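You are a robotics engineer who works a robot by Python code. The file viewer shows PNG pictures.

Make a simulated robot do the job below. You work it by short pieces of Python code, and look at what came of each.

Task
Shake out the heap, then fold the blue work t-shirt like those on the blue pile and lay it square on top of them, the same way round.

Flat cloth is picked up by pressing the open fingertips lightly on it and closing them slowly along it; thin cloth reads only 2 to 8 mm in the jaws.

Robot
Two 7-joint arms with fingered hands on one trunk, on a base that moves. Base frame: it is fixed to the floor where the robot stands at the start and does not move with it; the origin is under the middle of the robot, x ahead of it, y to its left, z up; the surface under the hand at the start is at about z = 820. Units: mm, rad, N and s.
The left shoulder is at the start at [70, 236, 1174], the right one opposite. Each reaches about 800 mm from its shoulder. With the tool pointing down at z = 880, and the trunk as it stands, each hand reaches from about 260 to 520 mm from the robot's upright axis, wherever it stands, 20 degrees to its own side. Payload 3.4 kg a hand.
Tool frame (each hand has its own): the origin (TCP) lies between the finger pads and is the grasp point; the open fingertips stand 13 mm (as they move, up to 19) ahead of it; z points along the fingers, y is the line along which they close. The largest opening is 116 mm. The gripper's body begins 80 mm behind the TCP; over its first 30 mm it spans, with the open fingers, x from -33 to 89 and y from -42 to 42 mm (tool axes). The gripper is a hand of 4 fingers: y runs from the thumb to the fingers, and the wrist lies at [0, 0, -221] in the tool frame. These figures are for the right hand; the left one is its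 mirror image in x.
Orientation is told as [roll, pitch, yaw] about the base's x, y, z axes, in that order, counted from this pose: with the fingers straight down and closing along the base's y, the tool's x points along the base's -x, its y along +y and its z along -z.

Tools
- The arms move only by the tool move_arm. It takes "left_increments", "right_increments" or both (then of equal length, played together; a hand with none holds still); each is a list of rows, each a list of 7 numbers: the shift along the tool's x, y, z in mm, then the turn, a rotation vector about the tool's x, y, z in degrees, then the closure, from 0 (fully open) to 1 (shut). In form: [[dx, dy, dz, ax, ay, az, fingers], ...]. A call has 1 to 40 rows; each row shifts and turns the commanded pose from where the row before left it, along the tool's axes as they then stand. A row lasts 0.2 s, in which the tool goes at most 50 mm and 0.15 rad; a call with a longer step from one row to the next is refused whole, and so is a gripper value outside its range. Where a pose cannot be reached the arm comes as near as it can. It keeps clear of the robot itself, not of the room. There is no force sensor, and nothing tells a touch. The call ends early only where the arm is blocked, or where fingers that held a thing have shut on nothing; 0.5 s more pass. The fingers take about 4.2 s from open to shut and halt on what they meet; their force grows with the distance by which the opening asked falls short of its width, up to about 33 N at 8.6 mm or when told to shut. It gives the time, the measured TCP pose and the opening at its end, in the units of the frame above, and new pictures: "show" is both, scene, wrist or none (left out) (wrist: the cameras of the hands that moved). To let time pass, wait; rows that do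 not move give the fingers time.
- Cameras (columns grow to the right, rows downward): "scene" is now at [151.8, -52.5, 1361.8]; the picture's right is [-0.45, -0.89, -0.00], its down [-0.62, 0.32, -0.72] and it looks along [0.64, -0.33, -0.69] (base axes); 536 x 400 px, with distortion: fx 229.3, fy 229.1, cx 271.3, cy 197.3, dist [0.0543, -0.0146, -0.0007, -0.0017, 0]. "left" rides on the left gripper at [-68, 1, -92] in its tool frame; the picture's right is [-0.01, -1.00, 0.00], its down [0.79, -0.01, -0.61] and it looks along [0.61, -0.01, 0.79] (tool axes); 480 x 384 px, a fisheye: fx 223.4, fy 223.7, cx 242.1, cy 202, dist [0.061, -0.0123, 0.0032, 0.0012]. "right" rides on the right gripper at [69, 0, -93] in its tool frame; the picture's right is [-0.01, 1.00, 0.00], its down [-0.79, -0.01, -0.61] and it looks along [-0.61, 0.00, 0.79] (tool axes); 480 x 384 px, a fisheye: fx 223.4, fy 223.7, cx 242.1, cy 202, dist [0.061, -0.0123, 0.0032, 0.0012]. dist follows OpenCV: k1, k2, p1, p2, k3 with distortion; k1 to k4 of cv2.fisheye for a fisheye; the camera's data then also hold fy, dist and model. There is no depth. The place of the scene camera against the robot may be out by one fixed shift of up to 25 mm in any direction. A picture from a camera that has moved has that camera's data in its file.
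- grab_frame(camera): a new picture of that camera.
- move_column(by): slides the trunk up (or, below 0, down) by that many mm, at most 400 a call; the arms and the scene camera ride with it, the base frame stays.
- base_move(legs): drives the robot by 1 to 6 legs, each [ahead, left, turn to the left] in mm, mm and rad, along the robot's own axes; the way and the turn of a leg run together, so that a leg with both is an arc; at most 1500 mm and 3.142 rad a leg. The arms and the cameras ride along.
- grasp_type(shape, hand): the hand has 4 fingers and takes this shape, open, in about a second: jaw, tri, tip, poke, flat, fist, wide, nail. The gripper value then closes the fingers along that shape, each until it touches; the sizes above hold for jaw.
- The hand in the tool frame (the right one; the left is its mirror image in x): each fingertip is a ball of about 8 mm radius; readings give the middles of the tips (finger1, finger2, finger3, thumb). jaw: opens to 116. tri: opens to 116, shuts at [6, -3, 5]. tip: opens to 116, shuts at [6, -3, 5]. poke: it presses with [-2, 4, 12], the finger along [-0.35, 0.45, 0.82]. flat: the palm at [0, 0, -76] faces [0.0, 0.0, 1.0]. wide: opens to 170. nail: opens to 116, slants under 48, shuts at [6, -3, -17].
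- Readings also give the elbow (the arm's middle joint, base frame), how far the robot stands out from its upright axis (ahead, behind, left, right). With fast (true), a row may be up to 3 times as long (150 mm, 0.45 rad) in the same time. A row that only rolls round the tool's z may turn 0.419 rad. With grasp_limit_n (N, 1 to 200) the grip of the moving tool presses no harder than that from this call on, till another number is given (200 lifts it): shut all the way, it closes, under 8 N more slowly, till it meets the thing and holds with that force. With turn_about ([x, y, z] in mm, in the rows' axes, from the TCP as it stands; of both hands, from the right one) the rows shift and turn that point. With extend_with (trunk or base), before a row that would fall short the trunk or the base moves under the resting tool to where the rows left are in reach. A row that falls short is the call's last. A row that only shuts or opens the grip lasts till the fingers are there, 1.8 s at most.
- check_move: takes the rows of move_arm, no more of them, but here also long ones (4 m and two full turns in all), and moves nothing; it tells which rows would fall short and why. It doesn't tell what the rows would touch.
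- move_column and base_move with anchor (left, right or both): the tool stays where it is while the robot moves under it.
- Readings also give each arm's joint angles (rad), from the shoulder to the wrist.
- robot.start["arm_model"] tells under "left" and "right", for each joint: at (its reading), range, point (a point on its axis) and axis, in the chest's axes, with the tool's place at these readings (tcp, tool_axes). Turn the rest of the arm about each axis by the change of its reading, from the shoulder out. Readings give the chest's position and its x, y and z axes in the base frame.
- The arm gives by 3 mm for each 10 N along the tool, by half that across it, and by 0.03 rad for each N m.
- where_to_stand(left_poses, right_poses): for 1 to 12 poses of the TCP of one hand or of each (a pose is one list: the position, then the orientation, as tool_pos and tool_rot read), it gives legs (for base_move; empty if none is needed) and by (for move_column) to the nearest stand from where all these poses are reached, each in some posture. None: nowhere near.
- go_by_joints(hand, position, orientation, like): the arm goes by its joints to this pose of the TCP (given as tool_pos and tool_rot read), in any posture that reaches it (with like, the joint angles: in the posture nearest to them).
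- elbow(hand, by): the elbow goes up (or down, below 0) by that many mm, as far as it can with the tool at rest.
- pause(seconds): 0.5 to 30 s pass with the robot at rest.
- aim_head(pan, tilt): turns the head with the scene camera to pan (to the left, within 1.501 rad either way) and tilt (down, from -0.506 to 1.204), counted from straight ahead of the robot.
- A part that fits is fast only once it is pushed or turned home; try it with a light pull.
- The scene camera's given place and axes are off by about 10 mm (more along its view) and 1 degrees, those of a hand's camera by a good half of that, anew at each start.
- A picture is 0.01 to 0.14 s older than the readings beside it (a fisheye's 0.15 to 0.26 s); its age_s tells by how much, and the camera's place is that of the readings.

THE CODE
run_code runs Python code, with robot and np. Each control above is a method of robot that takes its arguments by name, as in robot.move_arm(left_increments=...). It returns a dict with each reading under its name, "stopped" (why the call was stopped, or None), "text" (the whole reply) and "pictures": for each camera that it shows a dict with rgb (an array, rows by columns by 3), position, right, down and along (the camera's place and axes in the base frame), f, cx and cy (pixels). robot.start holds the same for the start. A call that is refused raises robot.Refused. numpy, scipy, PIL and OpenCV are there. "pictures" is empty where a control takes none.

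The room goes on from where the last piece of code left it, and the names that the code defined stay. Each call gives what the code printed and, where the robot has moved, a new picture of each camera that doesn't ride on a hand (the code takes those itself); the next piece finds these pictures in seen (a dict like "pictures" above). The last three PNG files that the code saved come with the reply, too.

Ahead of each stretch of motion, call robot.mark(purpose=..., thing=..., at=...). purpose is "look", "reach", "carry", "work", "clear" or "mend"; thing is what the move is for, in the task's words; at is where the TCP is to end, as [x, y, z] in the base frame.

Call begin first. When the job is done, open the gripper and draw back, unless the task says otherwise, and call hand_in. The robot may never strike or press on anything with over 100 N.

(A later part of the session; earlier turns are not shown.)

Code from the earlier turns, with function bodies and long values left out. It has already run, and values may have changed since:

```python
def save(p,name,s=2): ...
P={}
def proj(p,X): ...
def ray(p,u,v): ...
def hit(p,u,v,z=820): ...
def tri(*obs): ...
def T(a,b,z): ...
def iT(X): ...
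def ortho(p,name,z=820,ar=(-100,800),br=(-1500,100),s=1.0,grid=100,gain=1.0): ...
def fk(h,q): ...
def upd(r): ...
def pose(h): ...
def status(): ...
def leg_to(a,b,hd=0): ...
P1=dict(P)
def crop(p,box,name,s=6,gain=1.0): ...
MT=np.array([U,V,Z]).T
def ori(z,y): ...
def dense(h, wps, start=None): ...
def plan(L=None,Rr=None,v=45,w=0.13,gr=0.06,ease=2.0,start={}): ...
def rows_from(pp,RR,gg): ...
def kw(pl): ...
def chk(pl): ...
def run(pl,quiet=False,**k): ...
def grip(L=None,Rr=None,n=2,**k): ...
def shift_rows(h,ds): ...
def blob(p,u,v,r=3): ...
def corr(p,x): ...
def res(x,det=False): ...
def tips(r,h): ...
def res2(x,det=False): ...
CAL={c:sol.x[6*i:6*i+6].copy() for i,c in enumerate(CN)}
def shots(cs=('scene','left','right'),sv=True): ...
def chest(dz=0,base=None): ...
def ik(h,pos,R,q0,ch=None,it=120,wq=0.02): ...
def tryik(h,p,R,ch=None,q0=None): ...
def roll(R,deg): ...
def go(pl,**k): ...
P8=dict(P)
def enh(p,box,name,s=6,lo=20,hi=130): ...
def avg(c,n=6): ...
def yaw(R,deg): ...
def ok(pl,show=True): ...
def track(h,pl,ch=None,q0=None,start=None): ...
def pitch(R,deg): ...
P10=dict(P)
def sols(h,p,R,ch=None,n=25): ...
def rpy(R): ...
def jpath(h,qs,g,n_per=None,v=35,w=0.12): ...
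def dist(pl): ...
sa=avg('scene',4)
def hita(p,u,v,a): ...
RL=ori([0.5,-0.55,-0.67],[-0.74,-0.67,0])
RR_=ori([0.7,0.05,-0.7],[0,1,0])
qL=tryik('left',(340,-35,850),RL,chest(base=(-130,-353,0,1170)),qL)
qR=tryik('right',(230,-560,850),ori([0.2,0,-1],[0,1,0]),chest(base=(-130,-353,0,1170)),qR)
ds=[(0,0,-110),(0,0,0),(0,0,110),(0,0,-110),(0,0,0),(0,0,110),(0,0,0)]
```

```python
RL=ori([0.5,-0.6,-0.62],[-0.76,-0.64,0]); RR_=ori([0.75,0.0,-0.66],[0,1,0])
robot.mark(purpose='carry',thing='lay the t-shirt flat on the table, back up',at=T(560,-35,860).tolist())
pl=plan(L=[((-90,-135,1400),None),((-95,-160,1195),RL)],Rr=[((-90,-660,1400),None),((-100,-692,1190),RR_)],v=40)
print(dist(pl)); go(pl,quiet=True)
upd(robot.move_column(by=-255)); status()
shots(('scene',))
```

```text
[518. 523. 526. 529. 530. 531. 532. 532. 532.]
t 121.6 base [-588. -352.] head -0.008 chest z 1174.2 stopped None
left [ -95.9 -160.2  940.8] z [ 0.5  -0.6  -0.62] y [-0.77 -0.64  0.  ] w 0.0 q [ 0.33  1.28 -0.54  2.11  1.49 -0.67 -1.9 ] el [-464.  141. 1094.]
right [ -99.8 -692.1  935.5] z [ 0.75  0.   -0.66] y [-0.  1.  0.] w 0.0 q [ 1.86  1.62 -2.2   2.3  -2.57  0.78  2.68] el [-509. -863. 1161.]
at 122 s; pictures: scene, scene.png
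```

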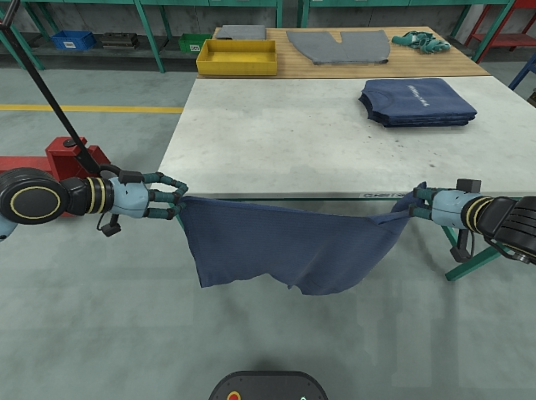

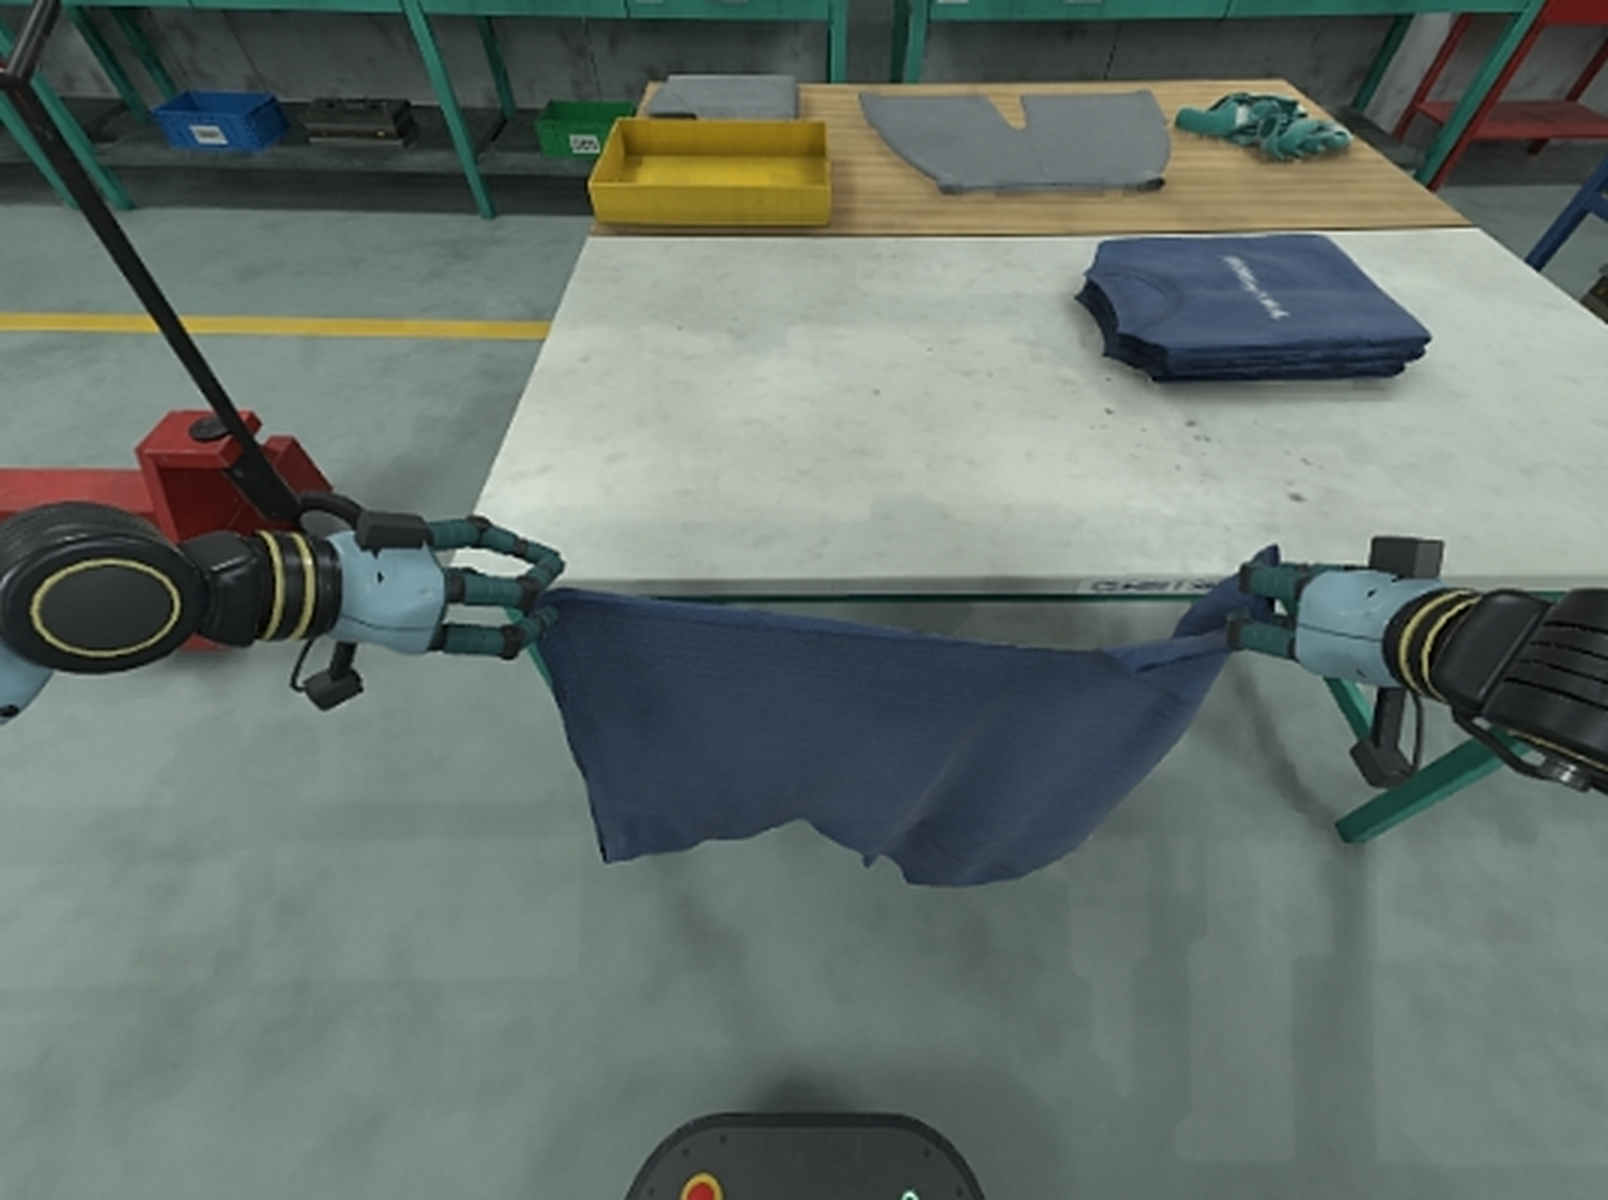

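```python
P15=dict(P)
pl=plan(L=[((-20,-150,935),None),((105,-70,925),None)],Rr=[((-30,-682,930),None),((85,-602,925),None)],v=25)
go(pl); shots()
```

```text
t 125.4 base [-588. -352.] head -0.008 chest z 1174.5 stopped None
left [105.4 -69.5 924. ] z [ 0.5  -0.6  -0.62] y [-0.77 -0.64  0.  ] w 0.0 q [ 0.98  0.62 -0.61  0.82  1.61 -1.12 -2.66] el [-312.   28. 1065.]
right [  84.7 -602.   925.1] z [ 0.75  0.   -0.66] y [-0.  1.  0.] w 0.0 q [ 1.6   0.83 -1.92  1.58 -2.39  0.73  2.8 ] el [-318. -774. 1171.]
at 127 s; pictures: scene, scene.png, left.png, right.png
```

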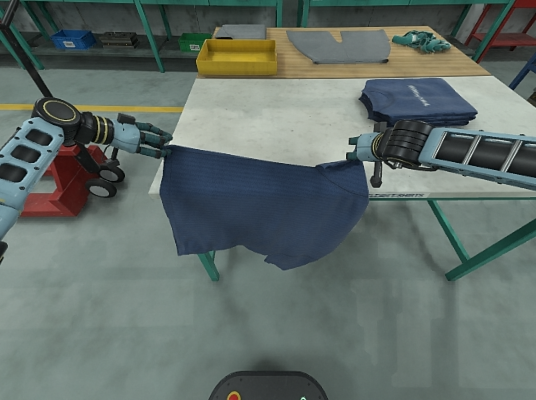

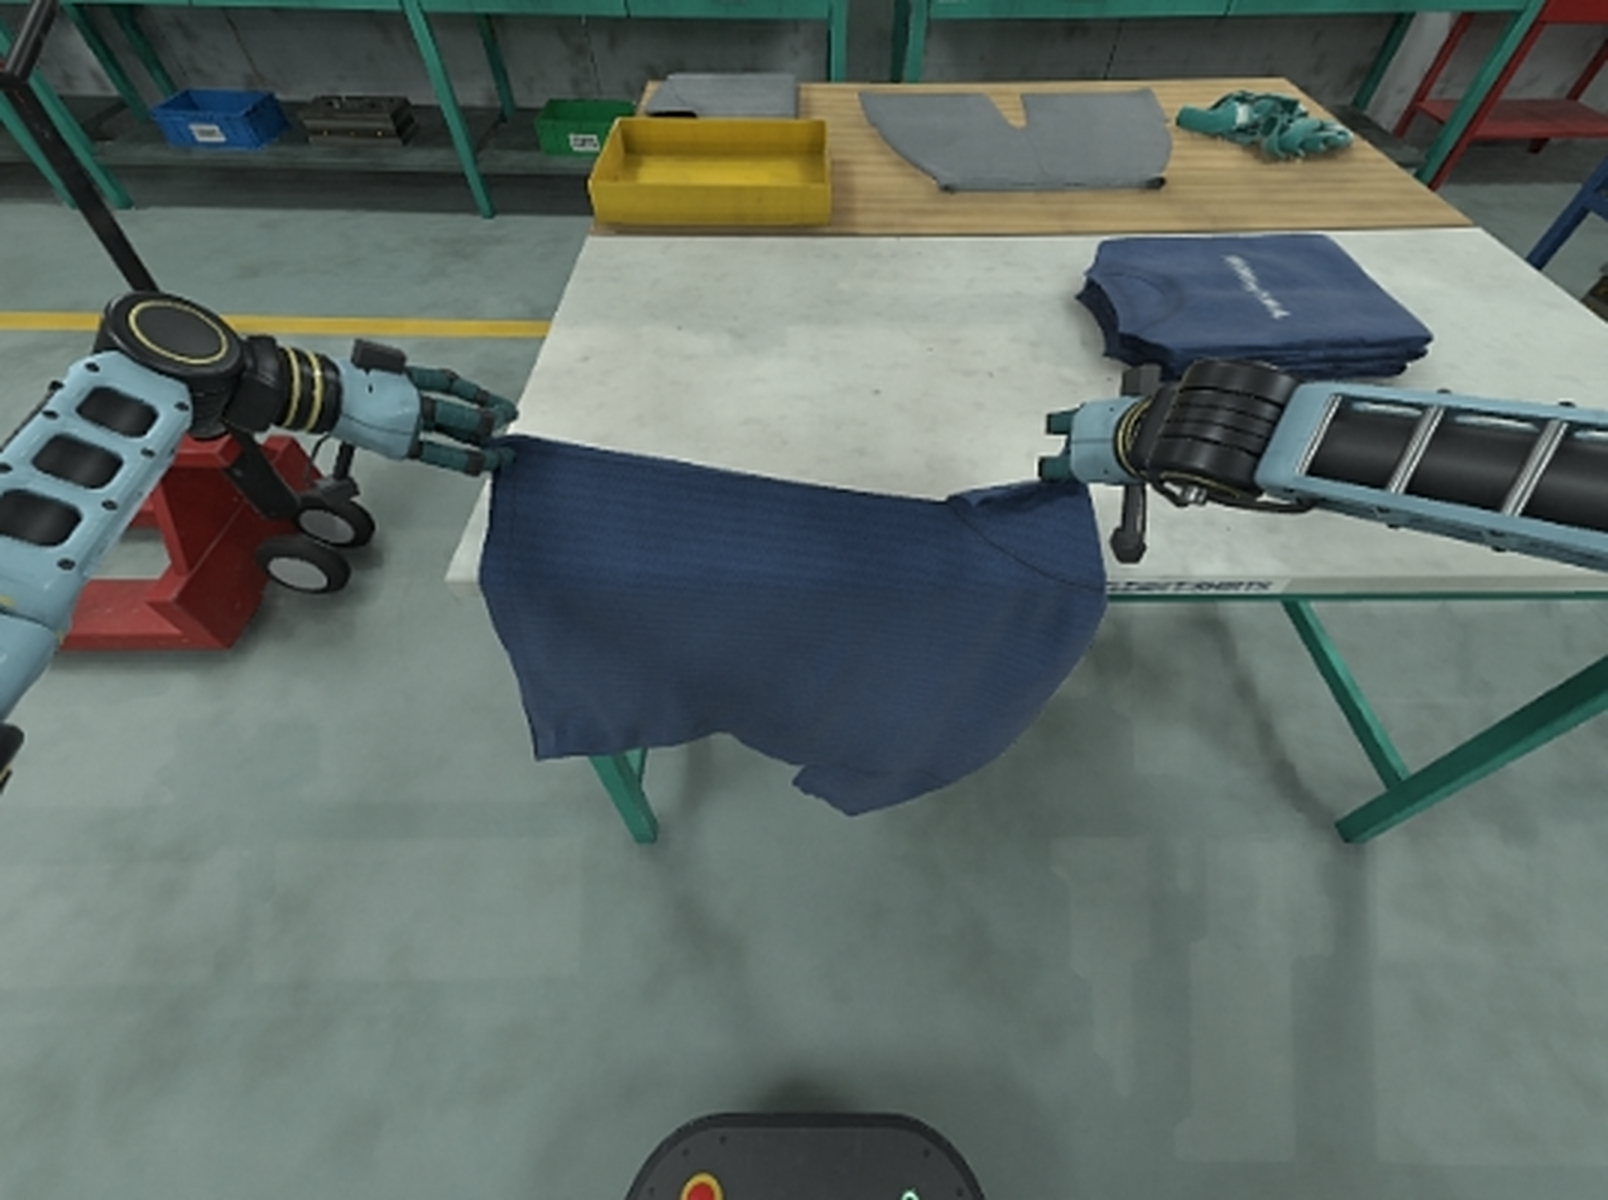

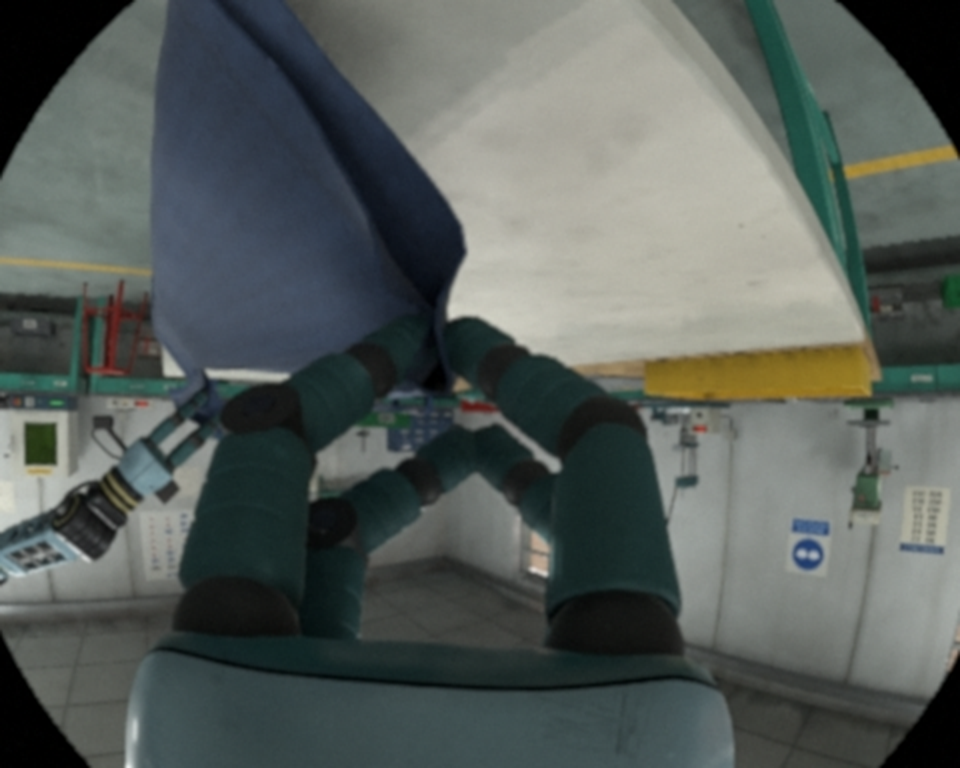

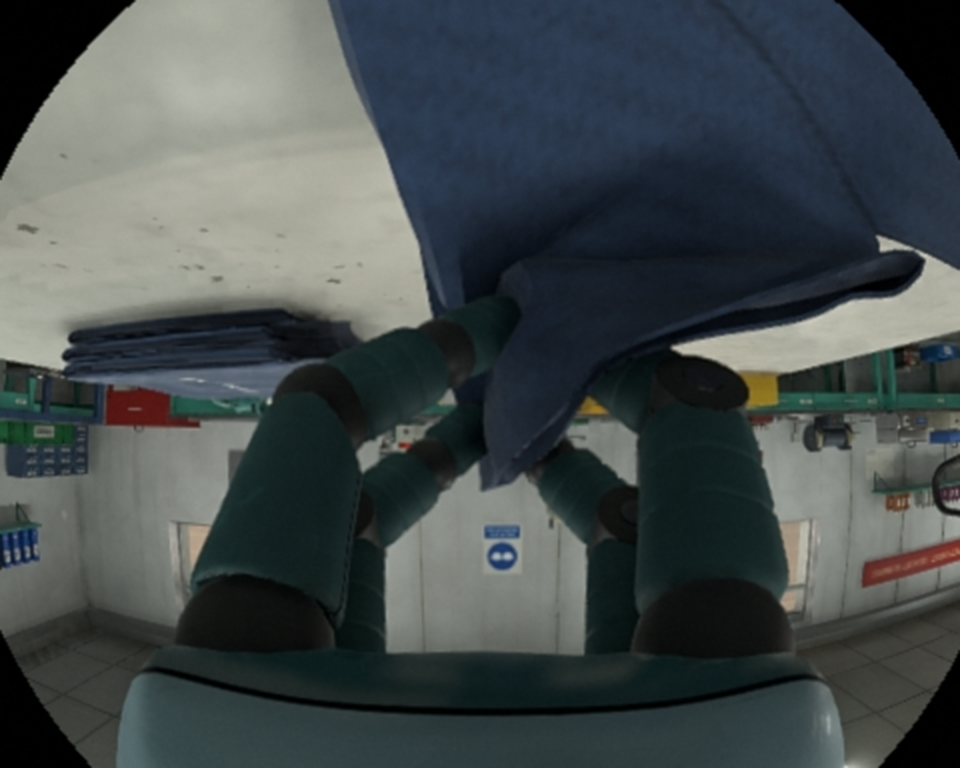

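```python
upd(robot.base_move(legs=[leg_to(-368,-340)])); status()
shots(('scene',))
```

```text
t 130.4 base [-369. -340.] head 0.0 chest z 1174.4 stopped None
left [324.7 -51.4 923.3] z [ 0.51 -0.6  -0.62] y [-0.76 -0.65  0.  ] w 0.0 q [ 0.98  0.62 -0.61  0.82  1.6  -1.12 -2.66] el [ -94.   42. 1065.]
right [ 308.  -583.8  924.1] z [ 0.75  0.01 -0.66] y [-0.01  1.    0.  ] w 0.0 q [ 1.6   0.83 -1.92  1.57 -2.39  0.73  2.8 ] el [ -94. -758. 1171.]
at 131 s; pictures: scene, scene.png
```

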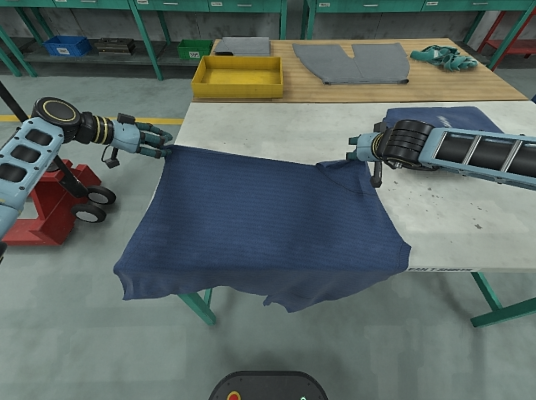

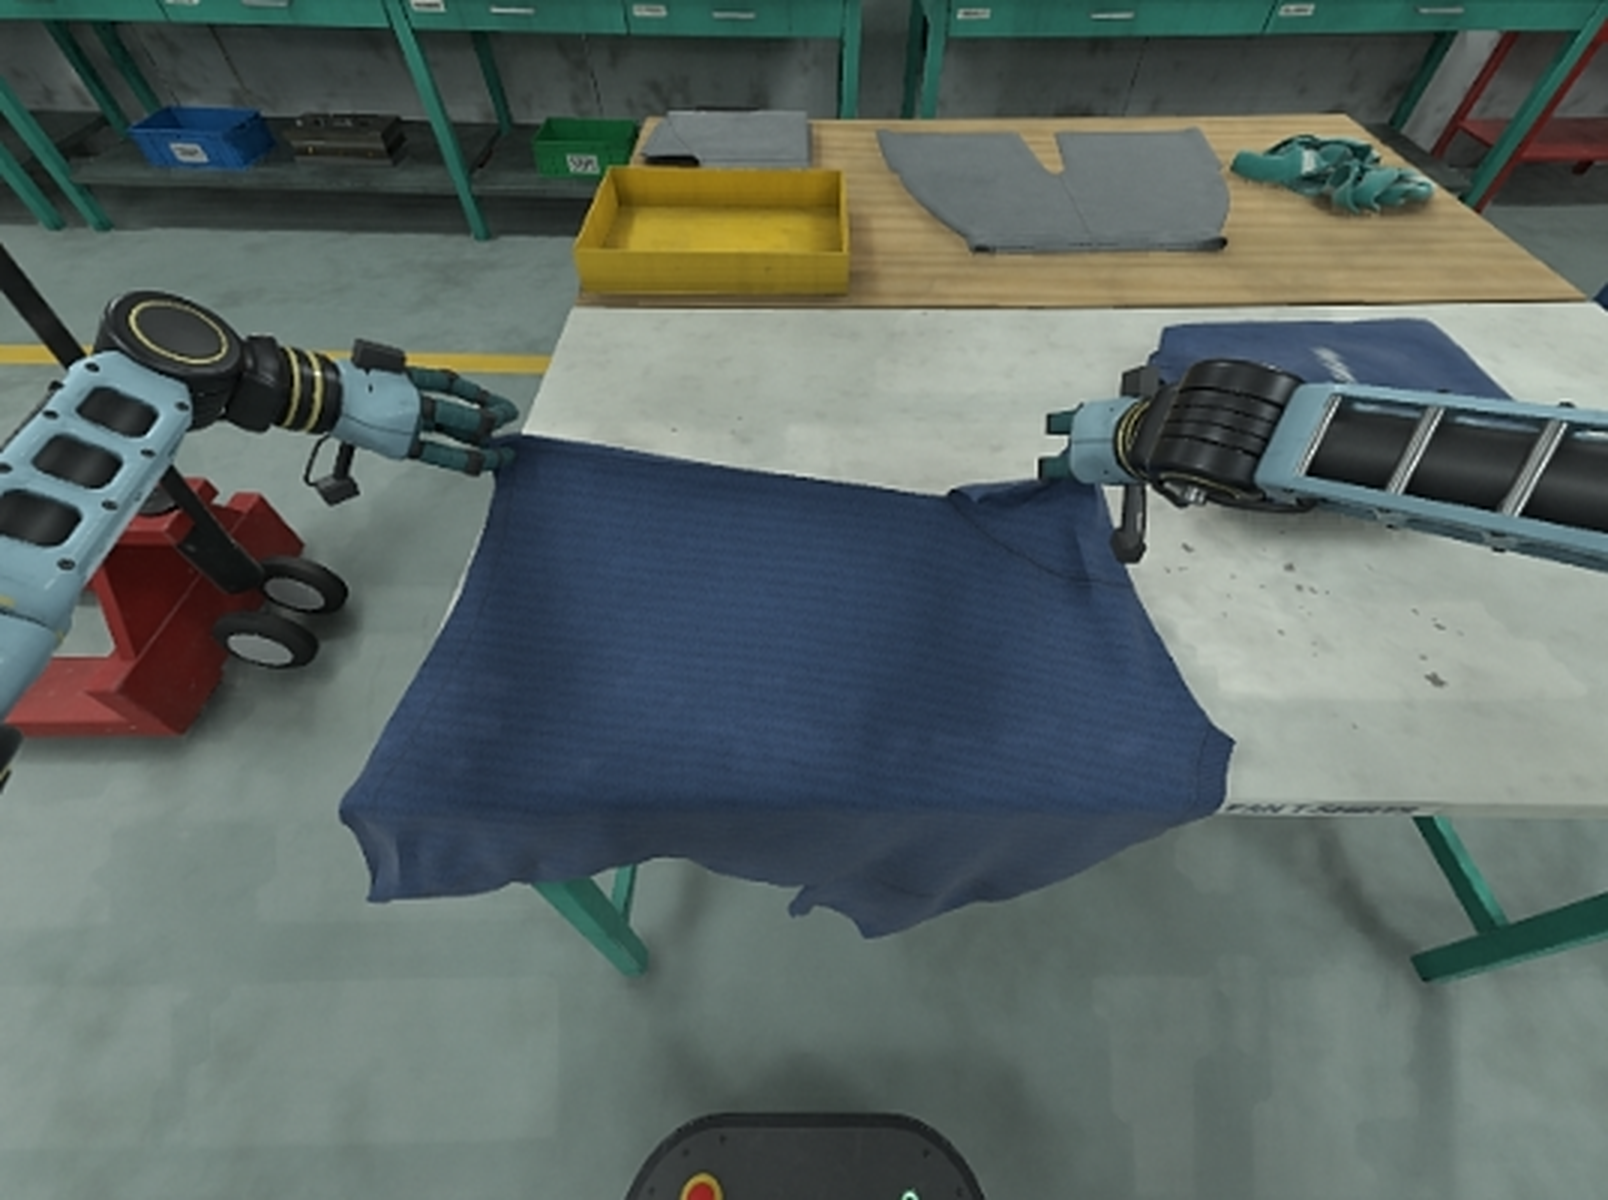

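```python
ZT=817
ortho(P['scene'],'a.png',z=ZT+5,ar=(-150,750),br=(-1150,150),s=1.2,gain=1.7)
for n,uv in dict(neck=(411,247),neckedge=(407,268),sh=(378,195),hemedge=(114,270),hem2=(152,200)).items(): print(n,iT(hit(P['scene'],*uv,ZT+5)).round())
```

```text
neck [  62. -679.  822.]
neckedge [   9. -651.  822.]
sh [ 223. -647.  822.]
hemedge [  1.   8. 822.]
hem2 [199.  -9. 822.]
at 131 s; pictures: a.png
```

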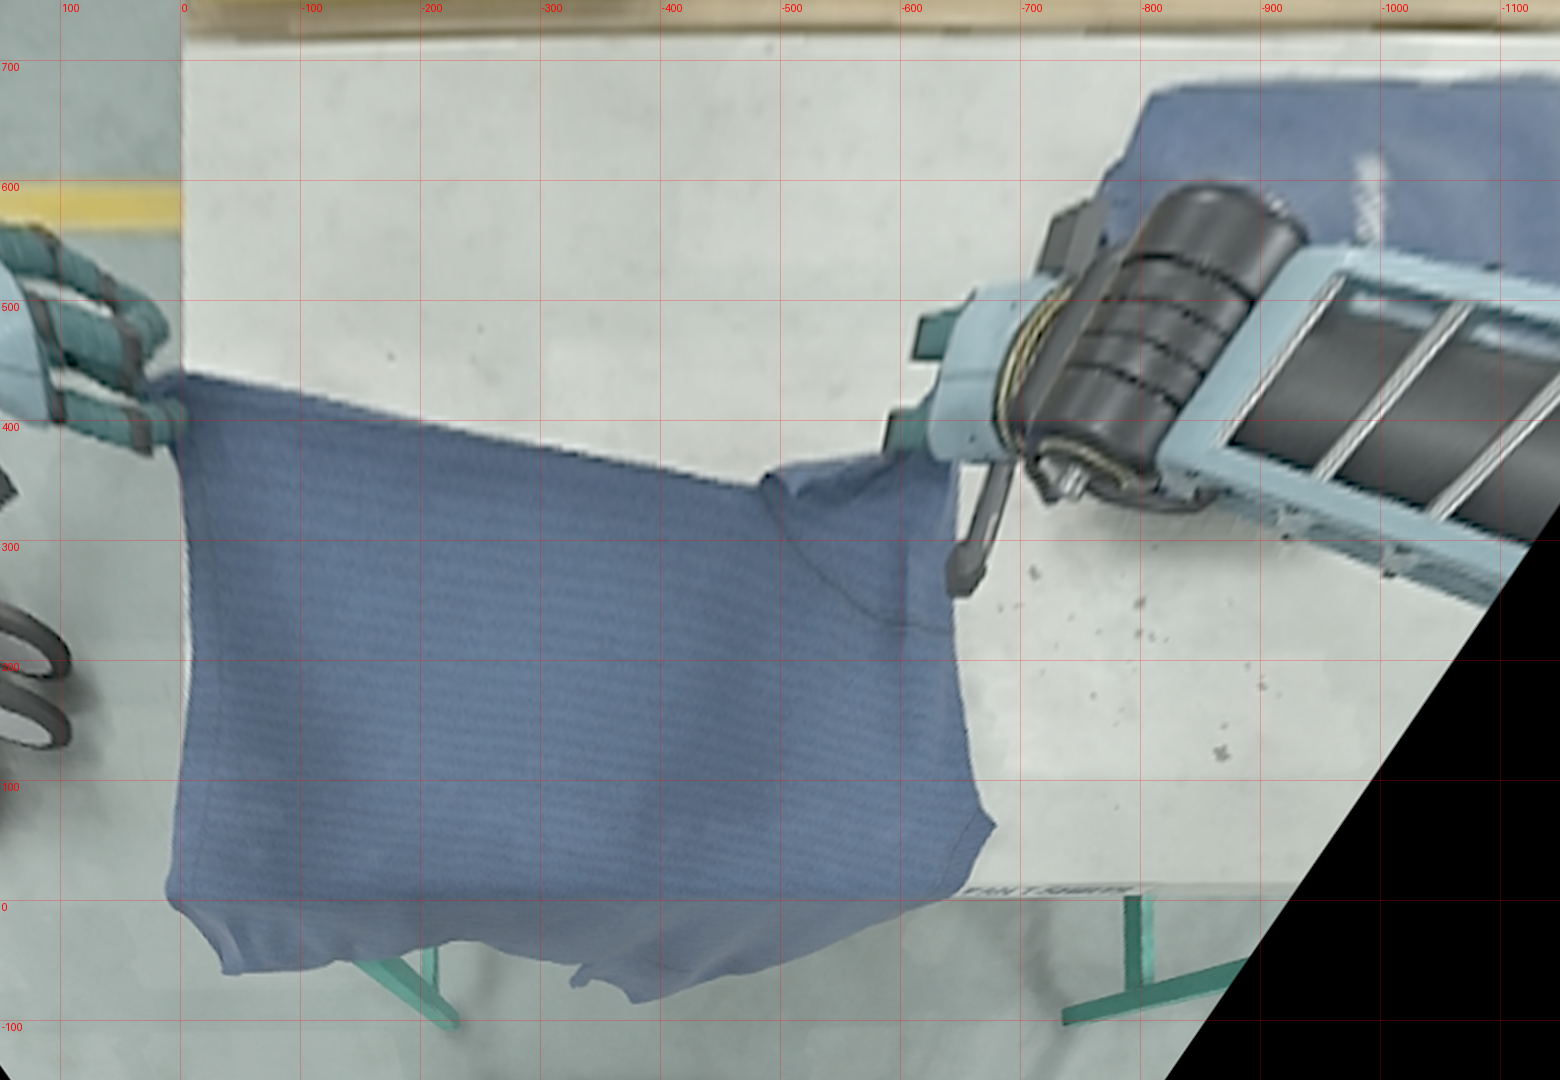

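```python
RL=ori([0.62,-0.5,-0.6],[-0.63,-0.78,0])
pl=plan(L=[((332,-32,905),RL)],Rr=[((398,-560,905),None)],v=20); print(dist(pl))
go(pl,quiet=True)
upd(robot.base_move(legs=[leg_to(-140,-340)])); status()
shots(('scene',)); ortho(P['scene'],'a.png',z=ZT+5,ar=(-150,750),br=(-1150,150),s=1.2,gain=1.7);
```

```text
[532. 531. 531. 531. 531. 532. 532.]
t 136.0 base [-141. -340.] head 0.006 chest z 1173.8 stopped None
left [560.6 -30.7 905. ] z [ 0.62 -0.5  -0.6 ] y [-0.63 -0.78 -0.  ] w 0.0 q [ 0.87  0.67 -0.6   0.95  1.54 -0.93 -2.48] el [ 115.   56. 1048.]
right [ 627.1 -556.8  905.2] z [ 0.75  0.01 -0.66] y [-0.01  1.    0.  ] w 0.0 q [ 1.51  0.45 -1.9   0.94 -2.08  0.56  2.5 ] el [ 187. -668. 1148.]
at 136 s; pictures: scene, scene.png, a.png
```

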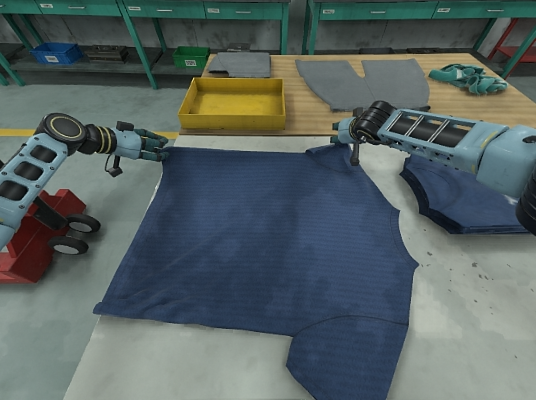

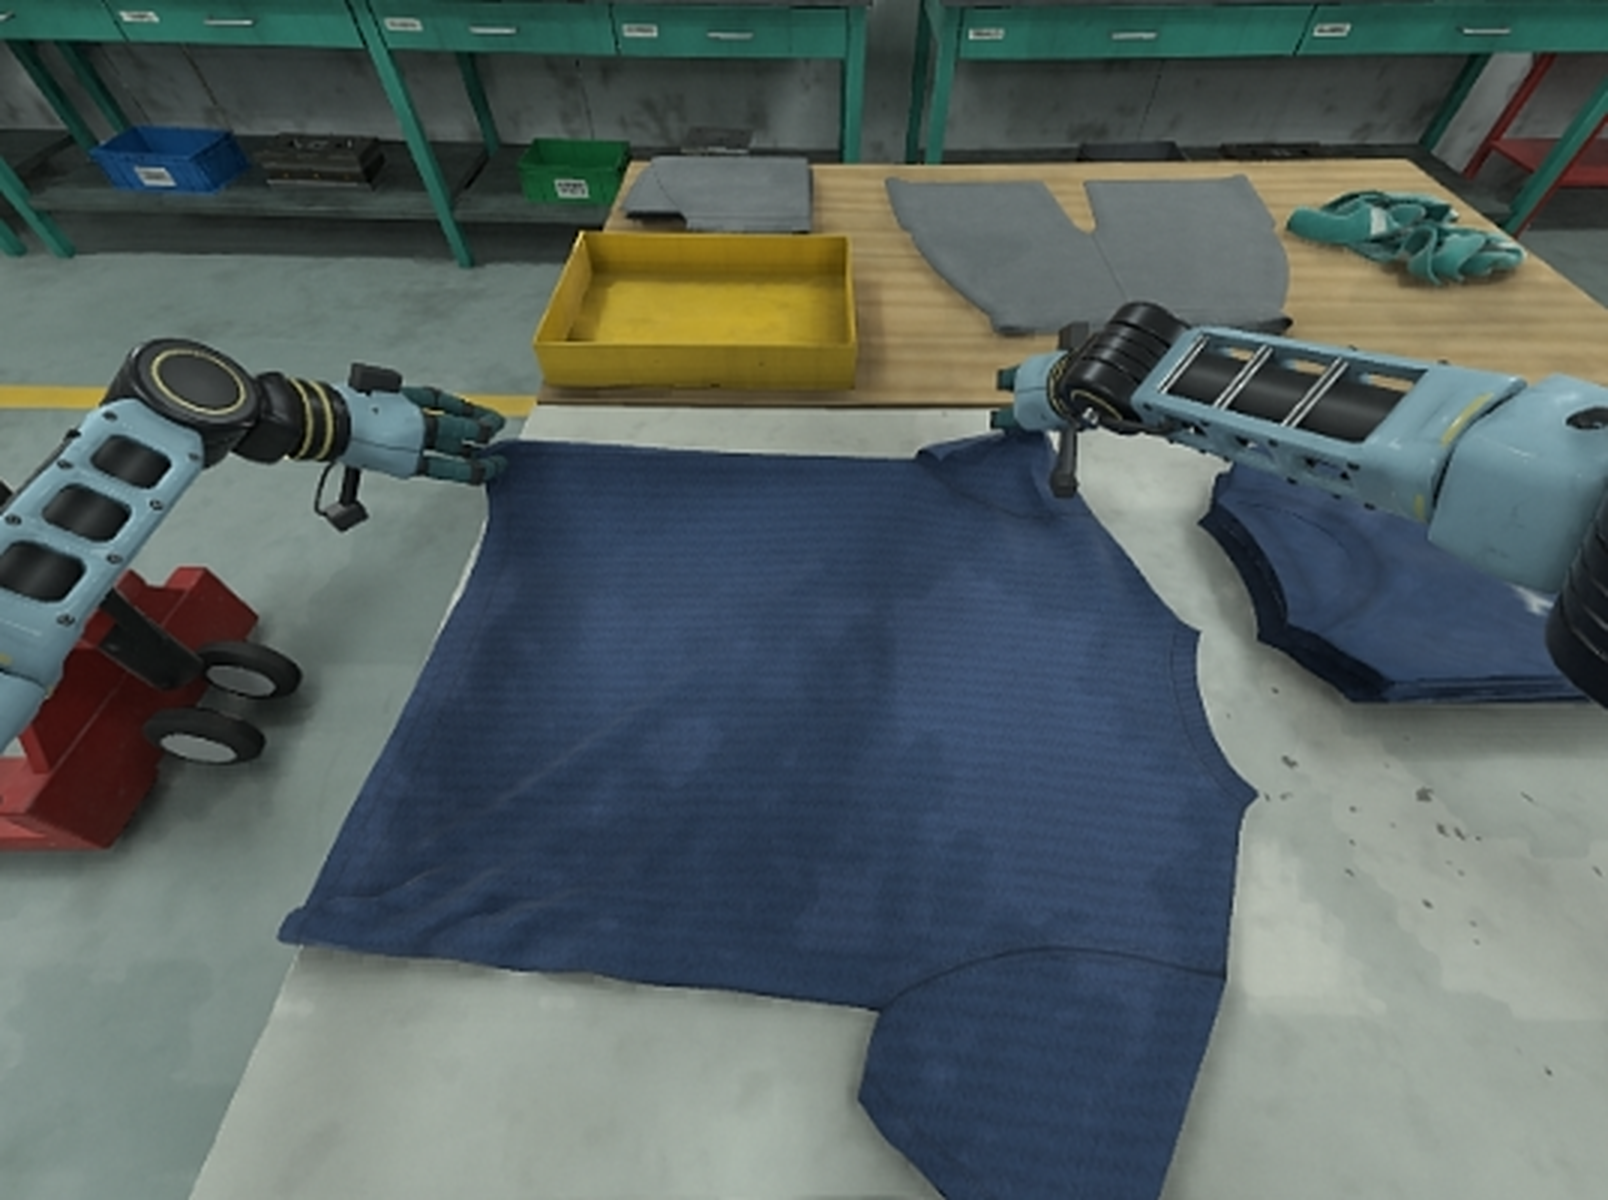

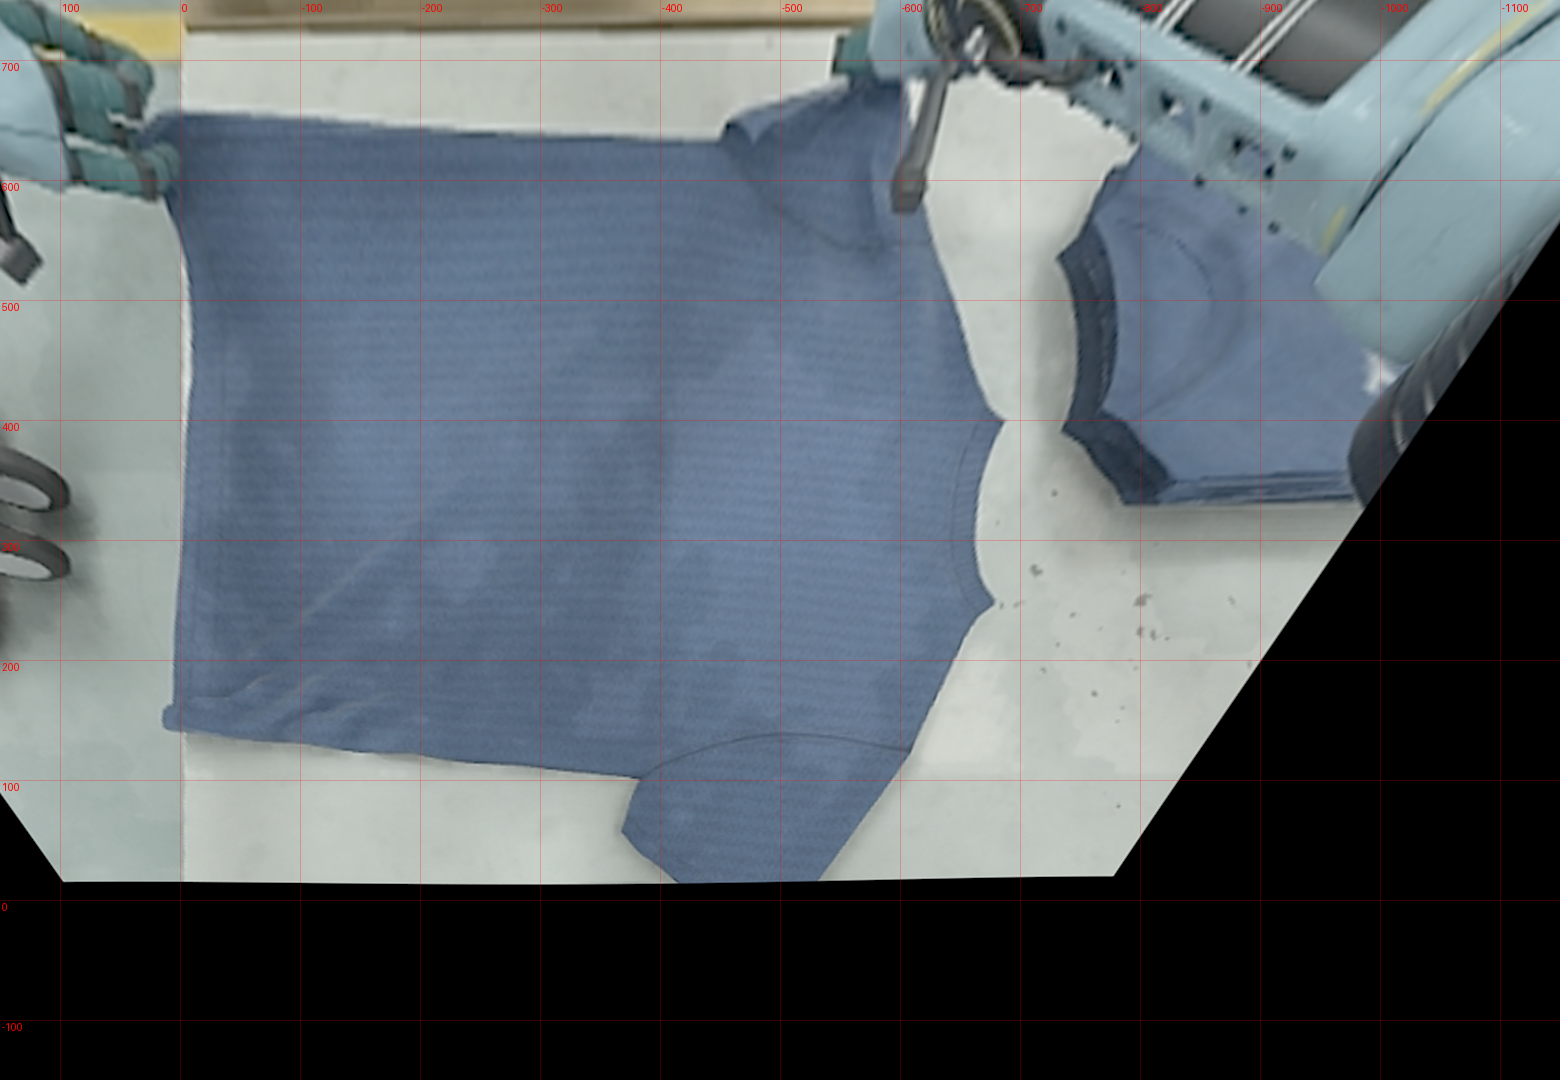

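```python
P16=dict(P)
RLf=roll(ori([0.5,-0.6,-0.62],[-0.76,-0.64,0]),0)
RRf=ori([0.58,-0.05,-0.81],[0.05,1,0])
pl=plan(L=[((505,-27,897),None),((455,-25,878),None),((422,-24,856),RLf)],Rr=[((500,-553,935),None),((385,-546,905),None),((305,-541,860),RRf)],v=25,ease=2.5)
print(dist(pl)); track('right',pl); track('left',pl)
robot.mark(purpose='work',thing='fold the far side of the t-shirt in',at=T(305,-541,860).tolist())
go(pl)
shots(); ortho(P['scene'],'scene.png',z=ZT+10,ar=(-50,750),br=(-950,100),s=1.5,gain=1.7);
```

```text
[530. 529. 529. 528. 528. 527. 527. 527. 526. 526. 526. 527. 528. 529. 530. 530.]
right end q [ 0.31  0.94 -0.77  2.33 -2.82  1.45  2.67] max err 0 0.0 el [   7. -782. 1012.]
left end q [ 0.29  0.88 -0.26  1.45  1.64 -1.01 -2.6 ] max err 0 0.0 el [   7.  107. 1008.]
t 140.2 base [-141. -340.] head 0.006 chest z 1173.9 stopped None
left [420.6 -24.6 856.5] z [ 0.5  -0.61 -0.62] y [-0.77 -0.64  0.  ] w 0.0 q [ 0.35  1.   -0.43  1.46  1.8  -0.9  -2.63] el [   5.  122. 1034.]
right [ 303.3 -540.9  861.6] z [ 0.58 -0.05 -0.81] y [ 0.07  1.   -0.01] w 0.0 q [ 1.01  1.11 -1.51  2.34 -2.68  1.32  3.02] el [  57. -807. 1098.]
at 140 s; pictures: scene, left.png, right.png, scene.png
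```

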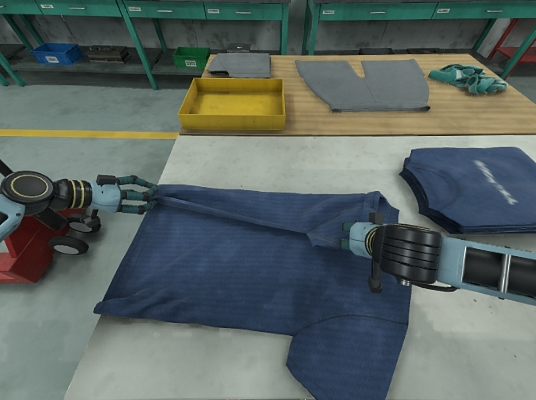

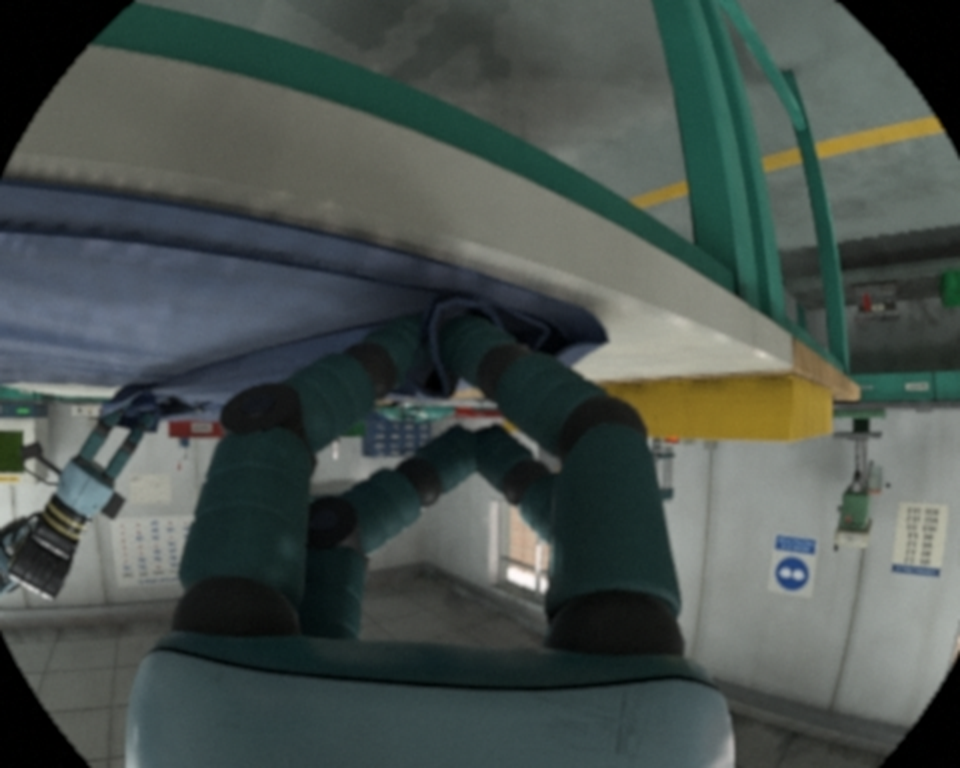

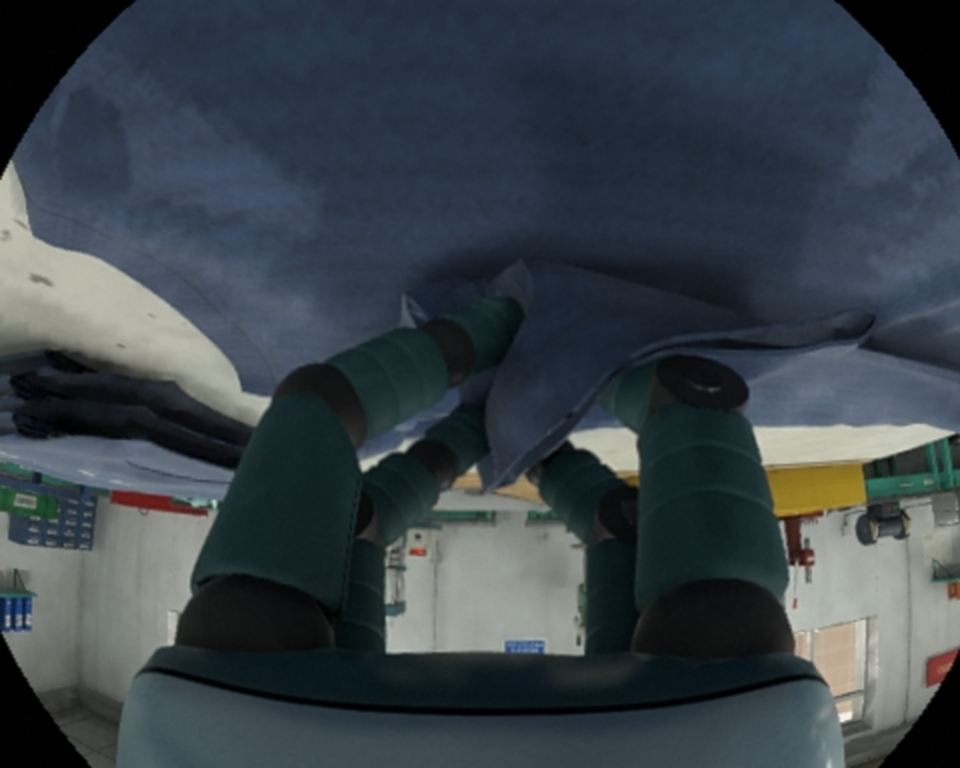

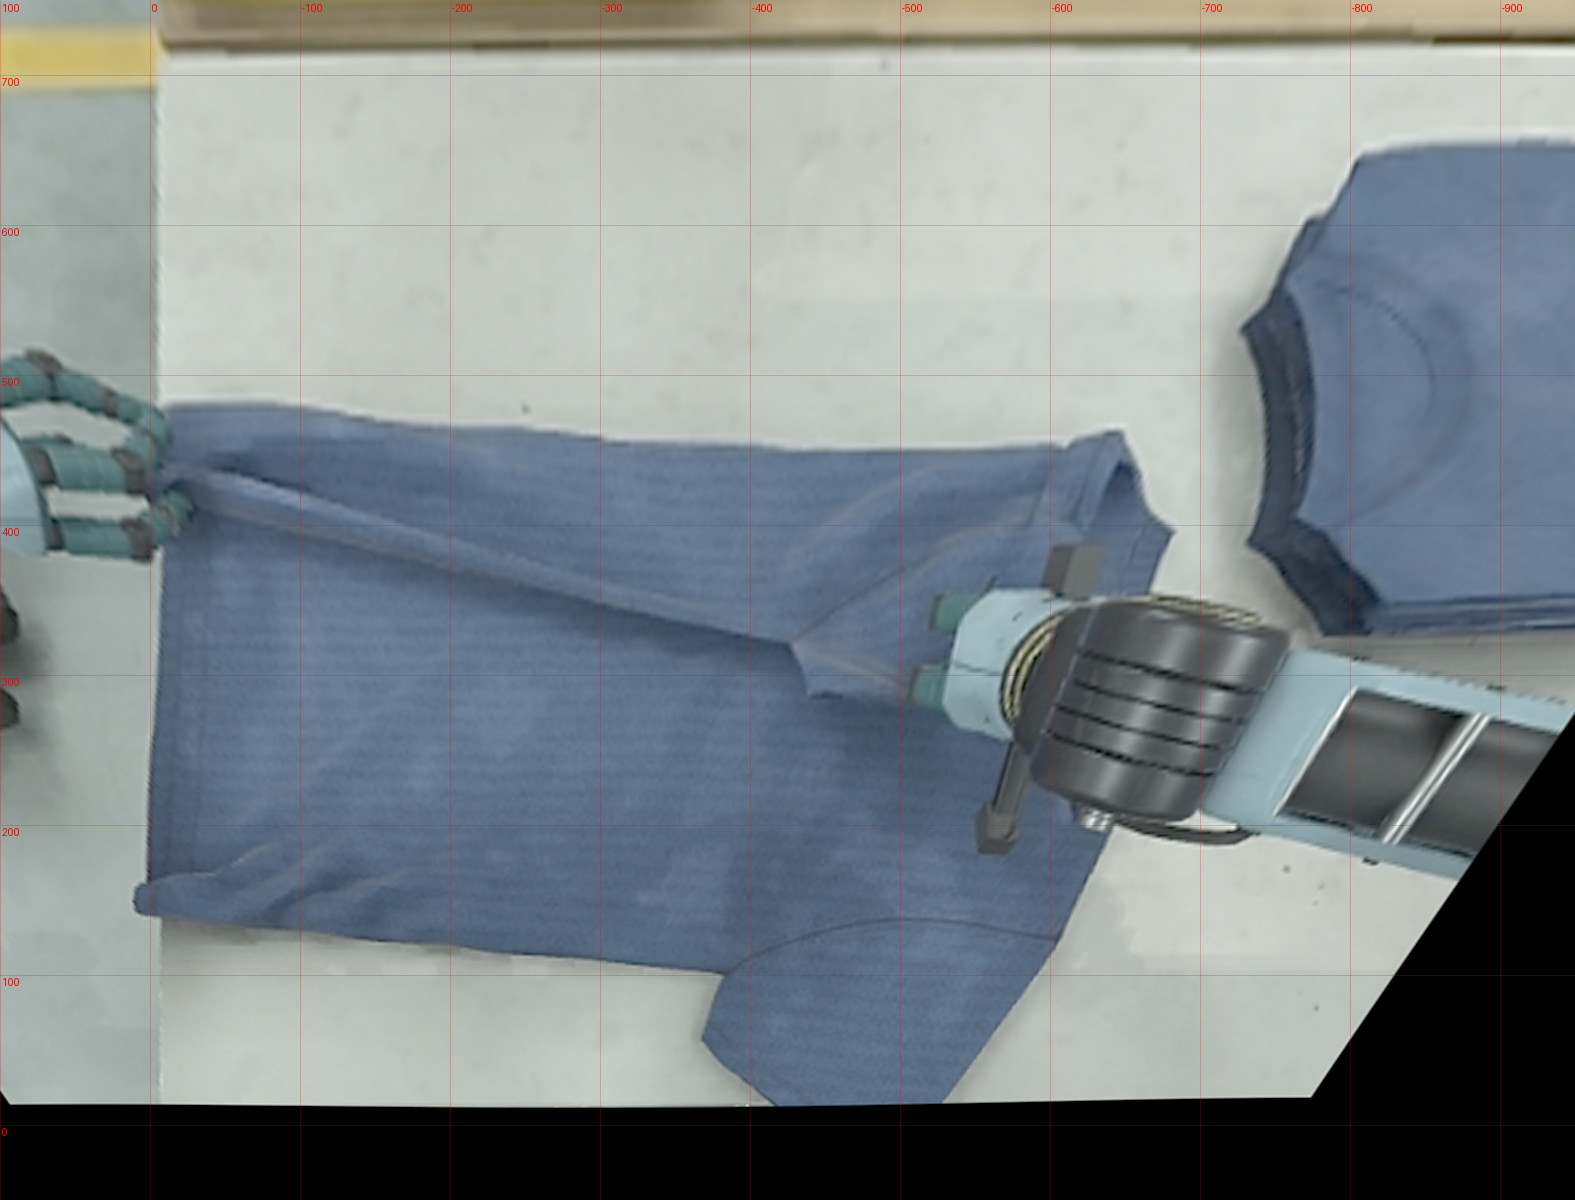

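```python
RRm=ori([0.7,0.0,-0.7],[0.0,1,0]); RRf=ori([0.62,0,-0.78],[0,1,0])
pl=plan(L=[((480,-28,890),None),((560,-32,895),RL),((520,-31,880),None),((492,-30,858),RLf)],
        Rr=[((400,-535,950),RRm),((565,-538,955),None),((420,-524,935),None),((335,-516,862),RRf)],v=30,ease=2.5)
print(dist(pl))
robot.mark(purpose='mend',thing='lay the far fold again, farther out',at=T(335,-516,862).tolist())
go(pl)
shots(('scene','left')); ortho(P['scene'],'scene.png',z=ZT+10,ar=(-50,750),br=(-950,100),s=1.5,gain=1.7);
```

```text
[528. 526. 524. 521. 518. 516. 513. 512. 510. 510. 510. 508. 506. 505. 505. 506. 507. 508. 509. 510. 511.]
t 145.2 base [-141. -340.] head 0.006 chest z 1173.9 stopped None
left [491.9 -29.5 858.1] z [ 0.5  -0.6  -0.63] y [-0.77 -0.64  0.  ] w 0.0 q [ 0.67  0.76 -0.52  1.08  1.67 -1.03 -2.7 ] el [  76.   76. 1026.]
right [ 335.2 -516.   861.7] z [ 0.62 -0.   -0.78] y [-0.  1. -0.] w 0.0 q [ 1.02  1.02 -1.5   2.24 -2.71  1.26  2.96] el [  75. -792. 1089.]
at 145 s; pictures: scene, left.png, scene.png
```

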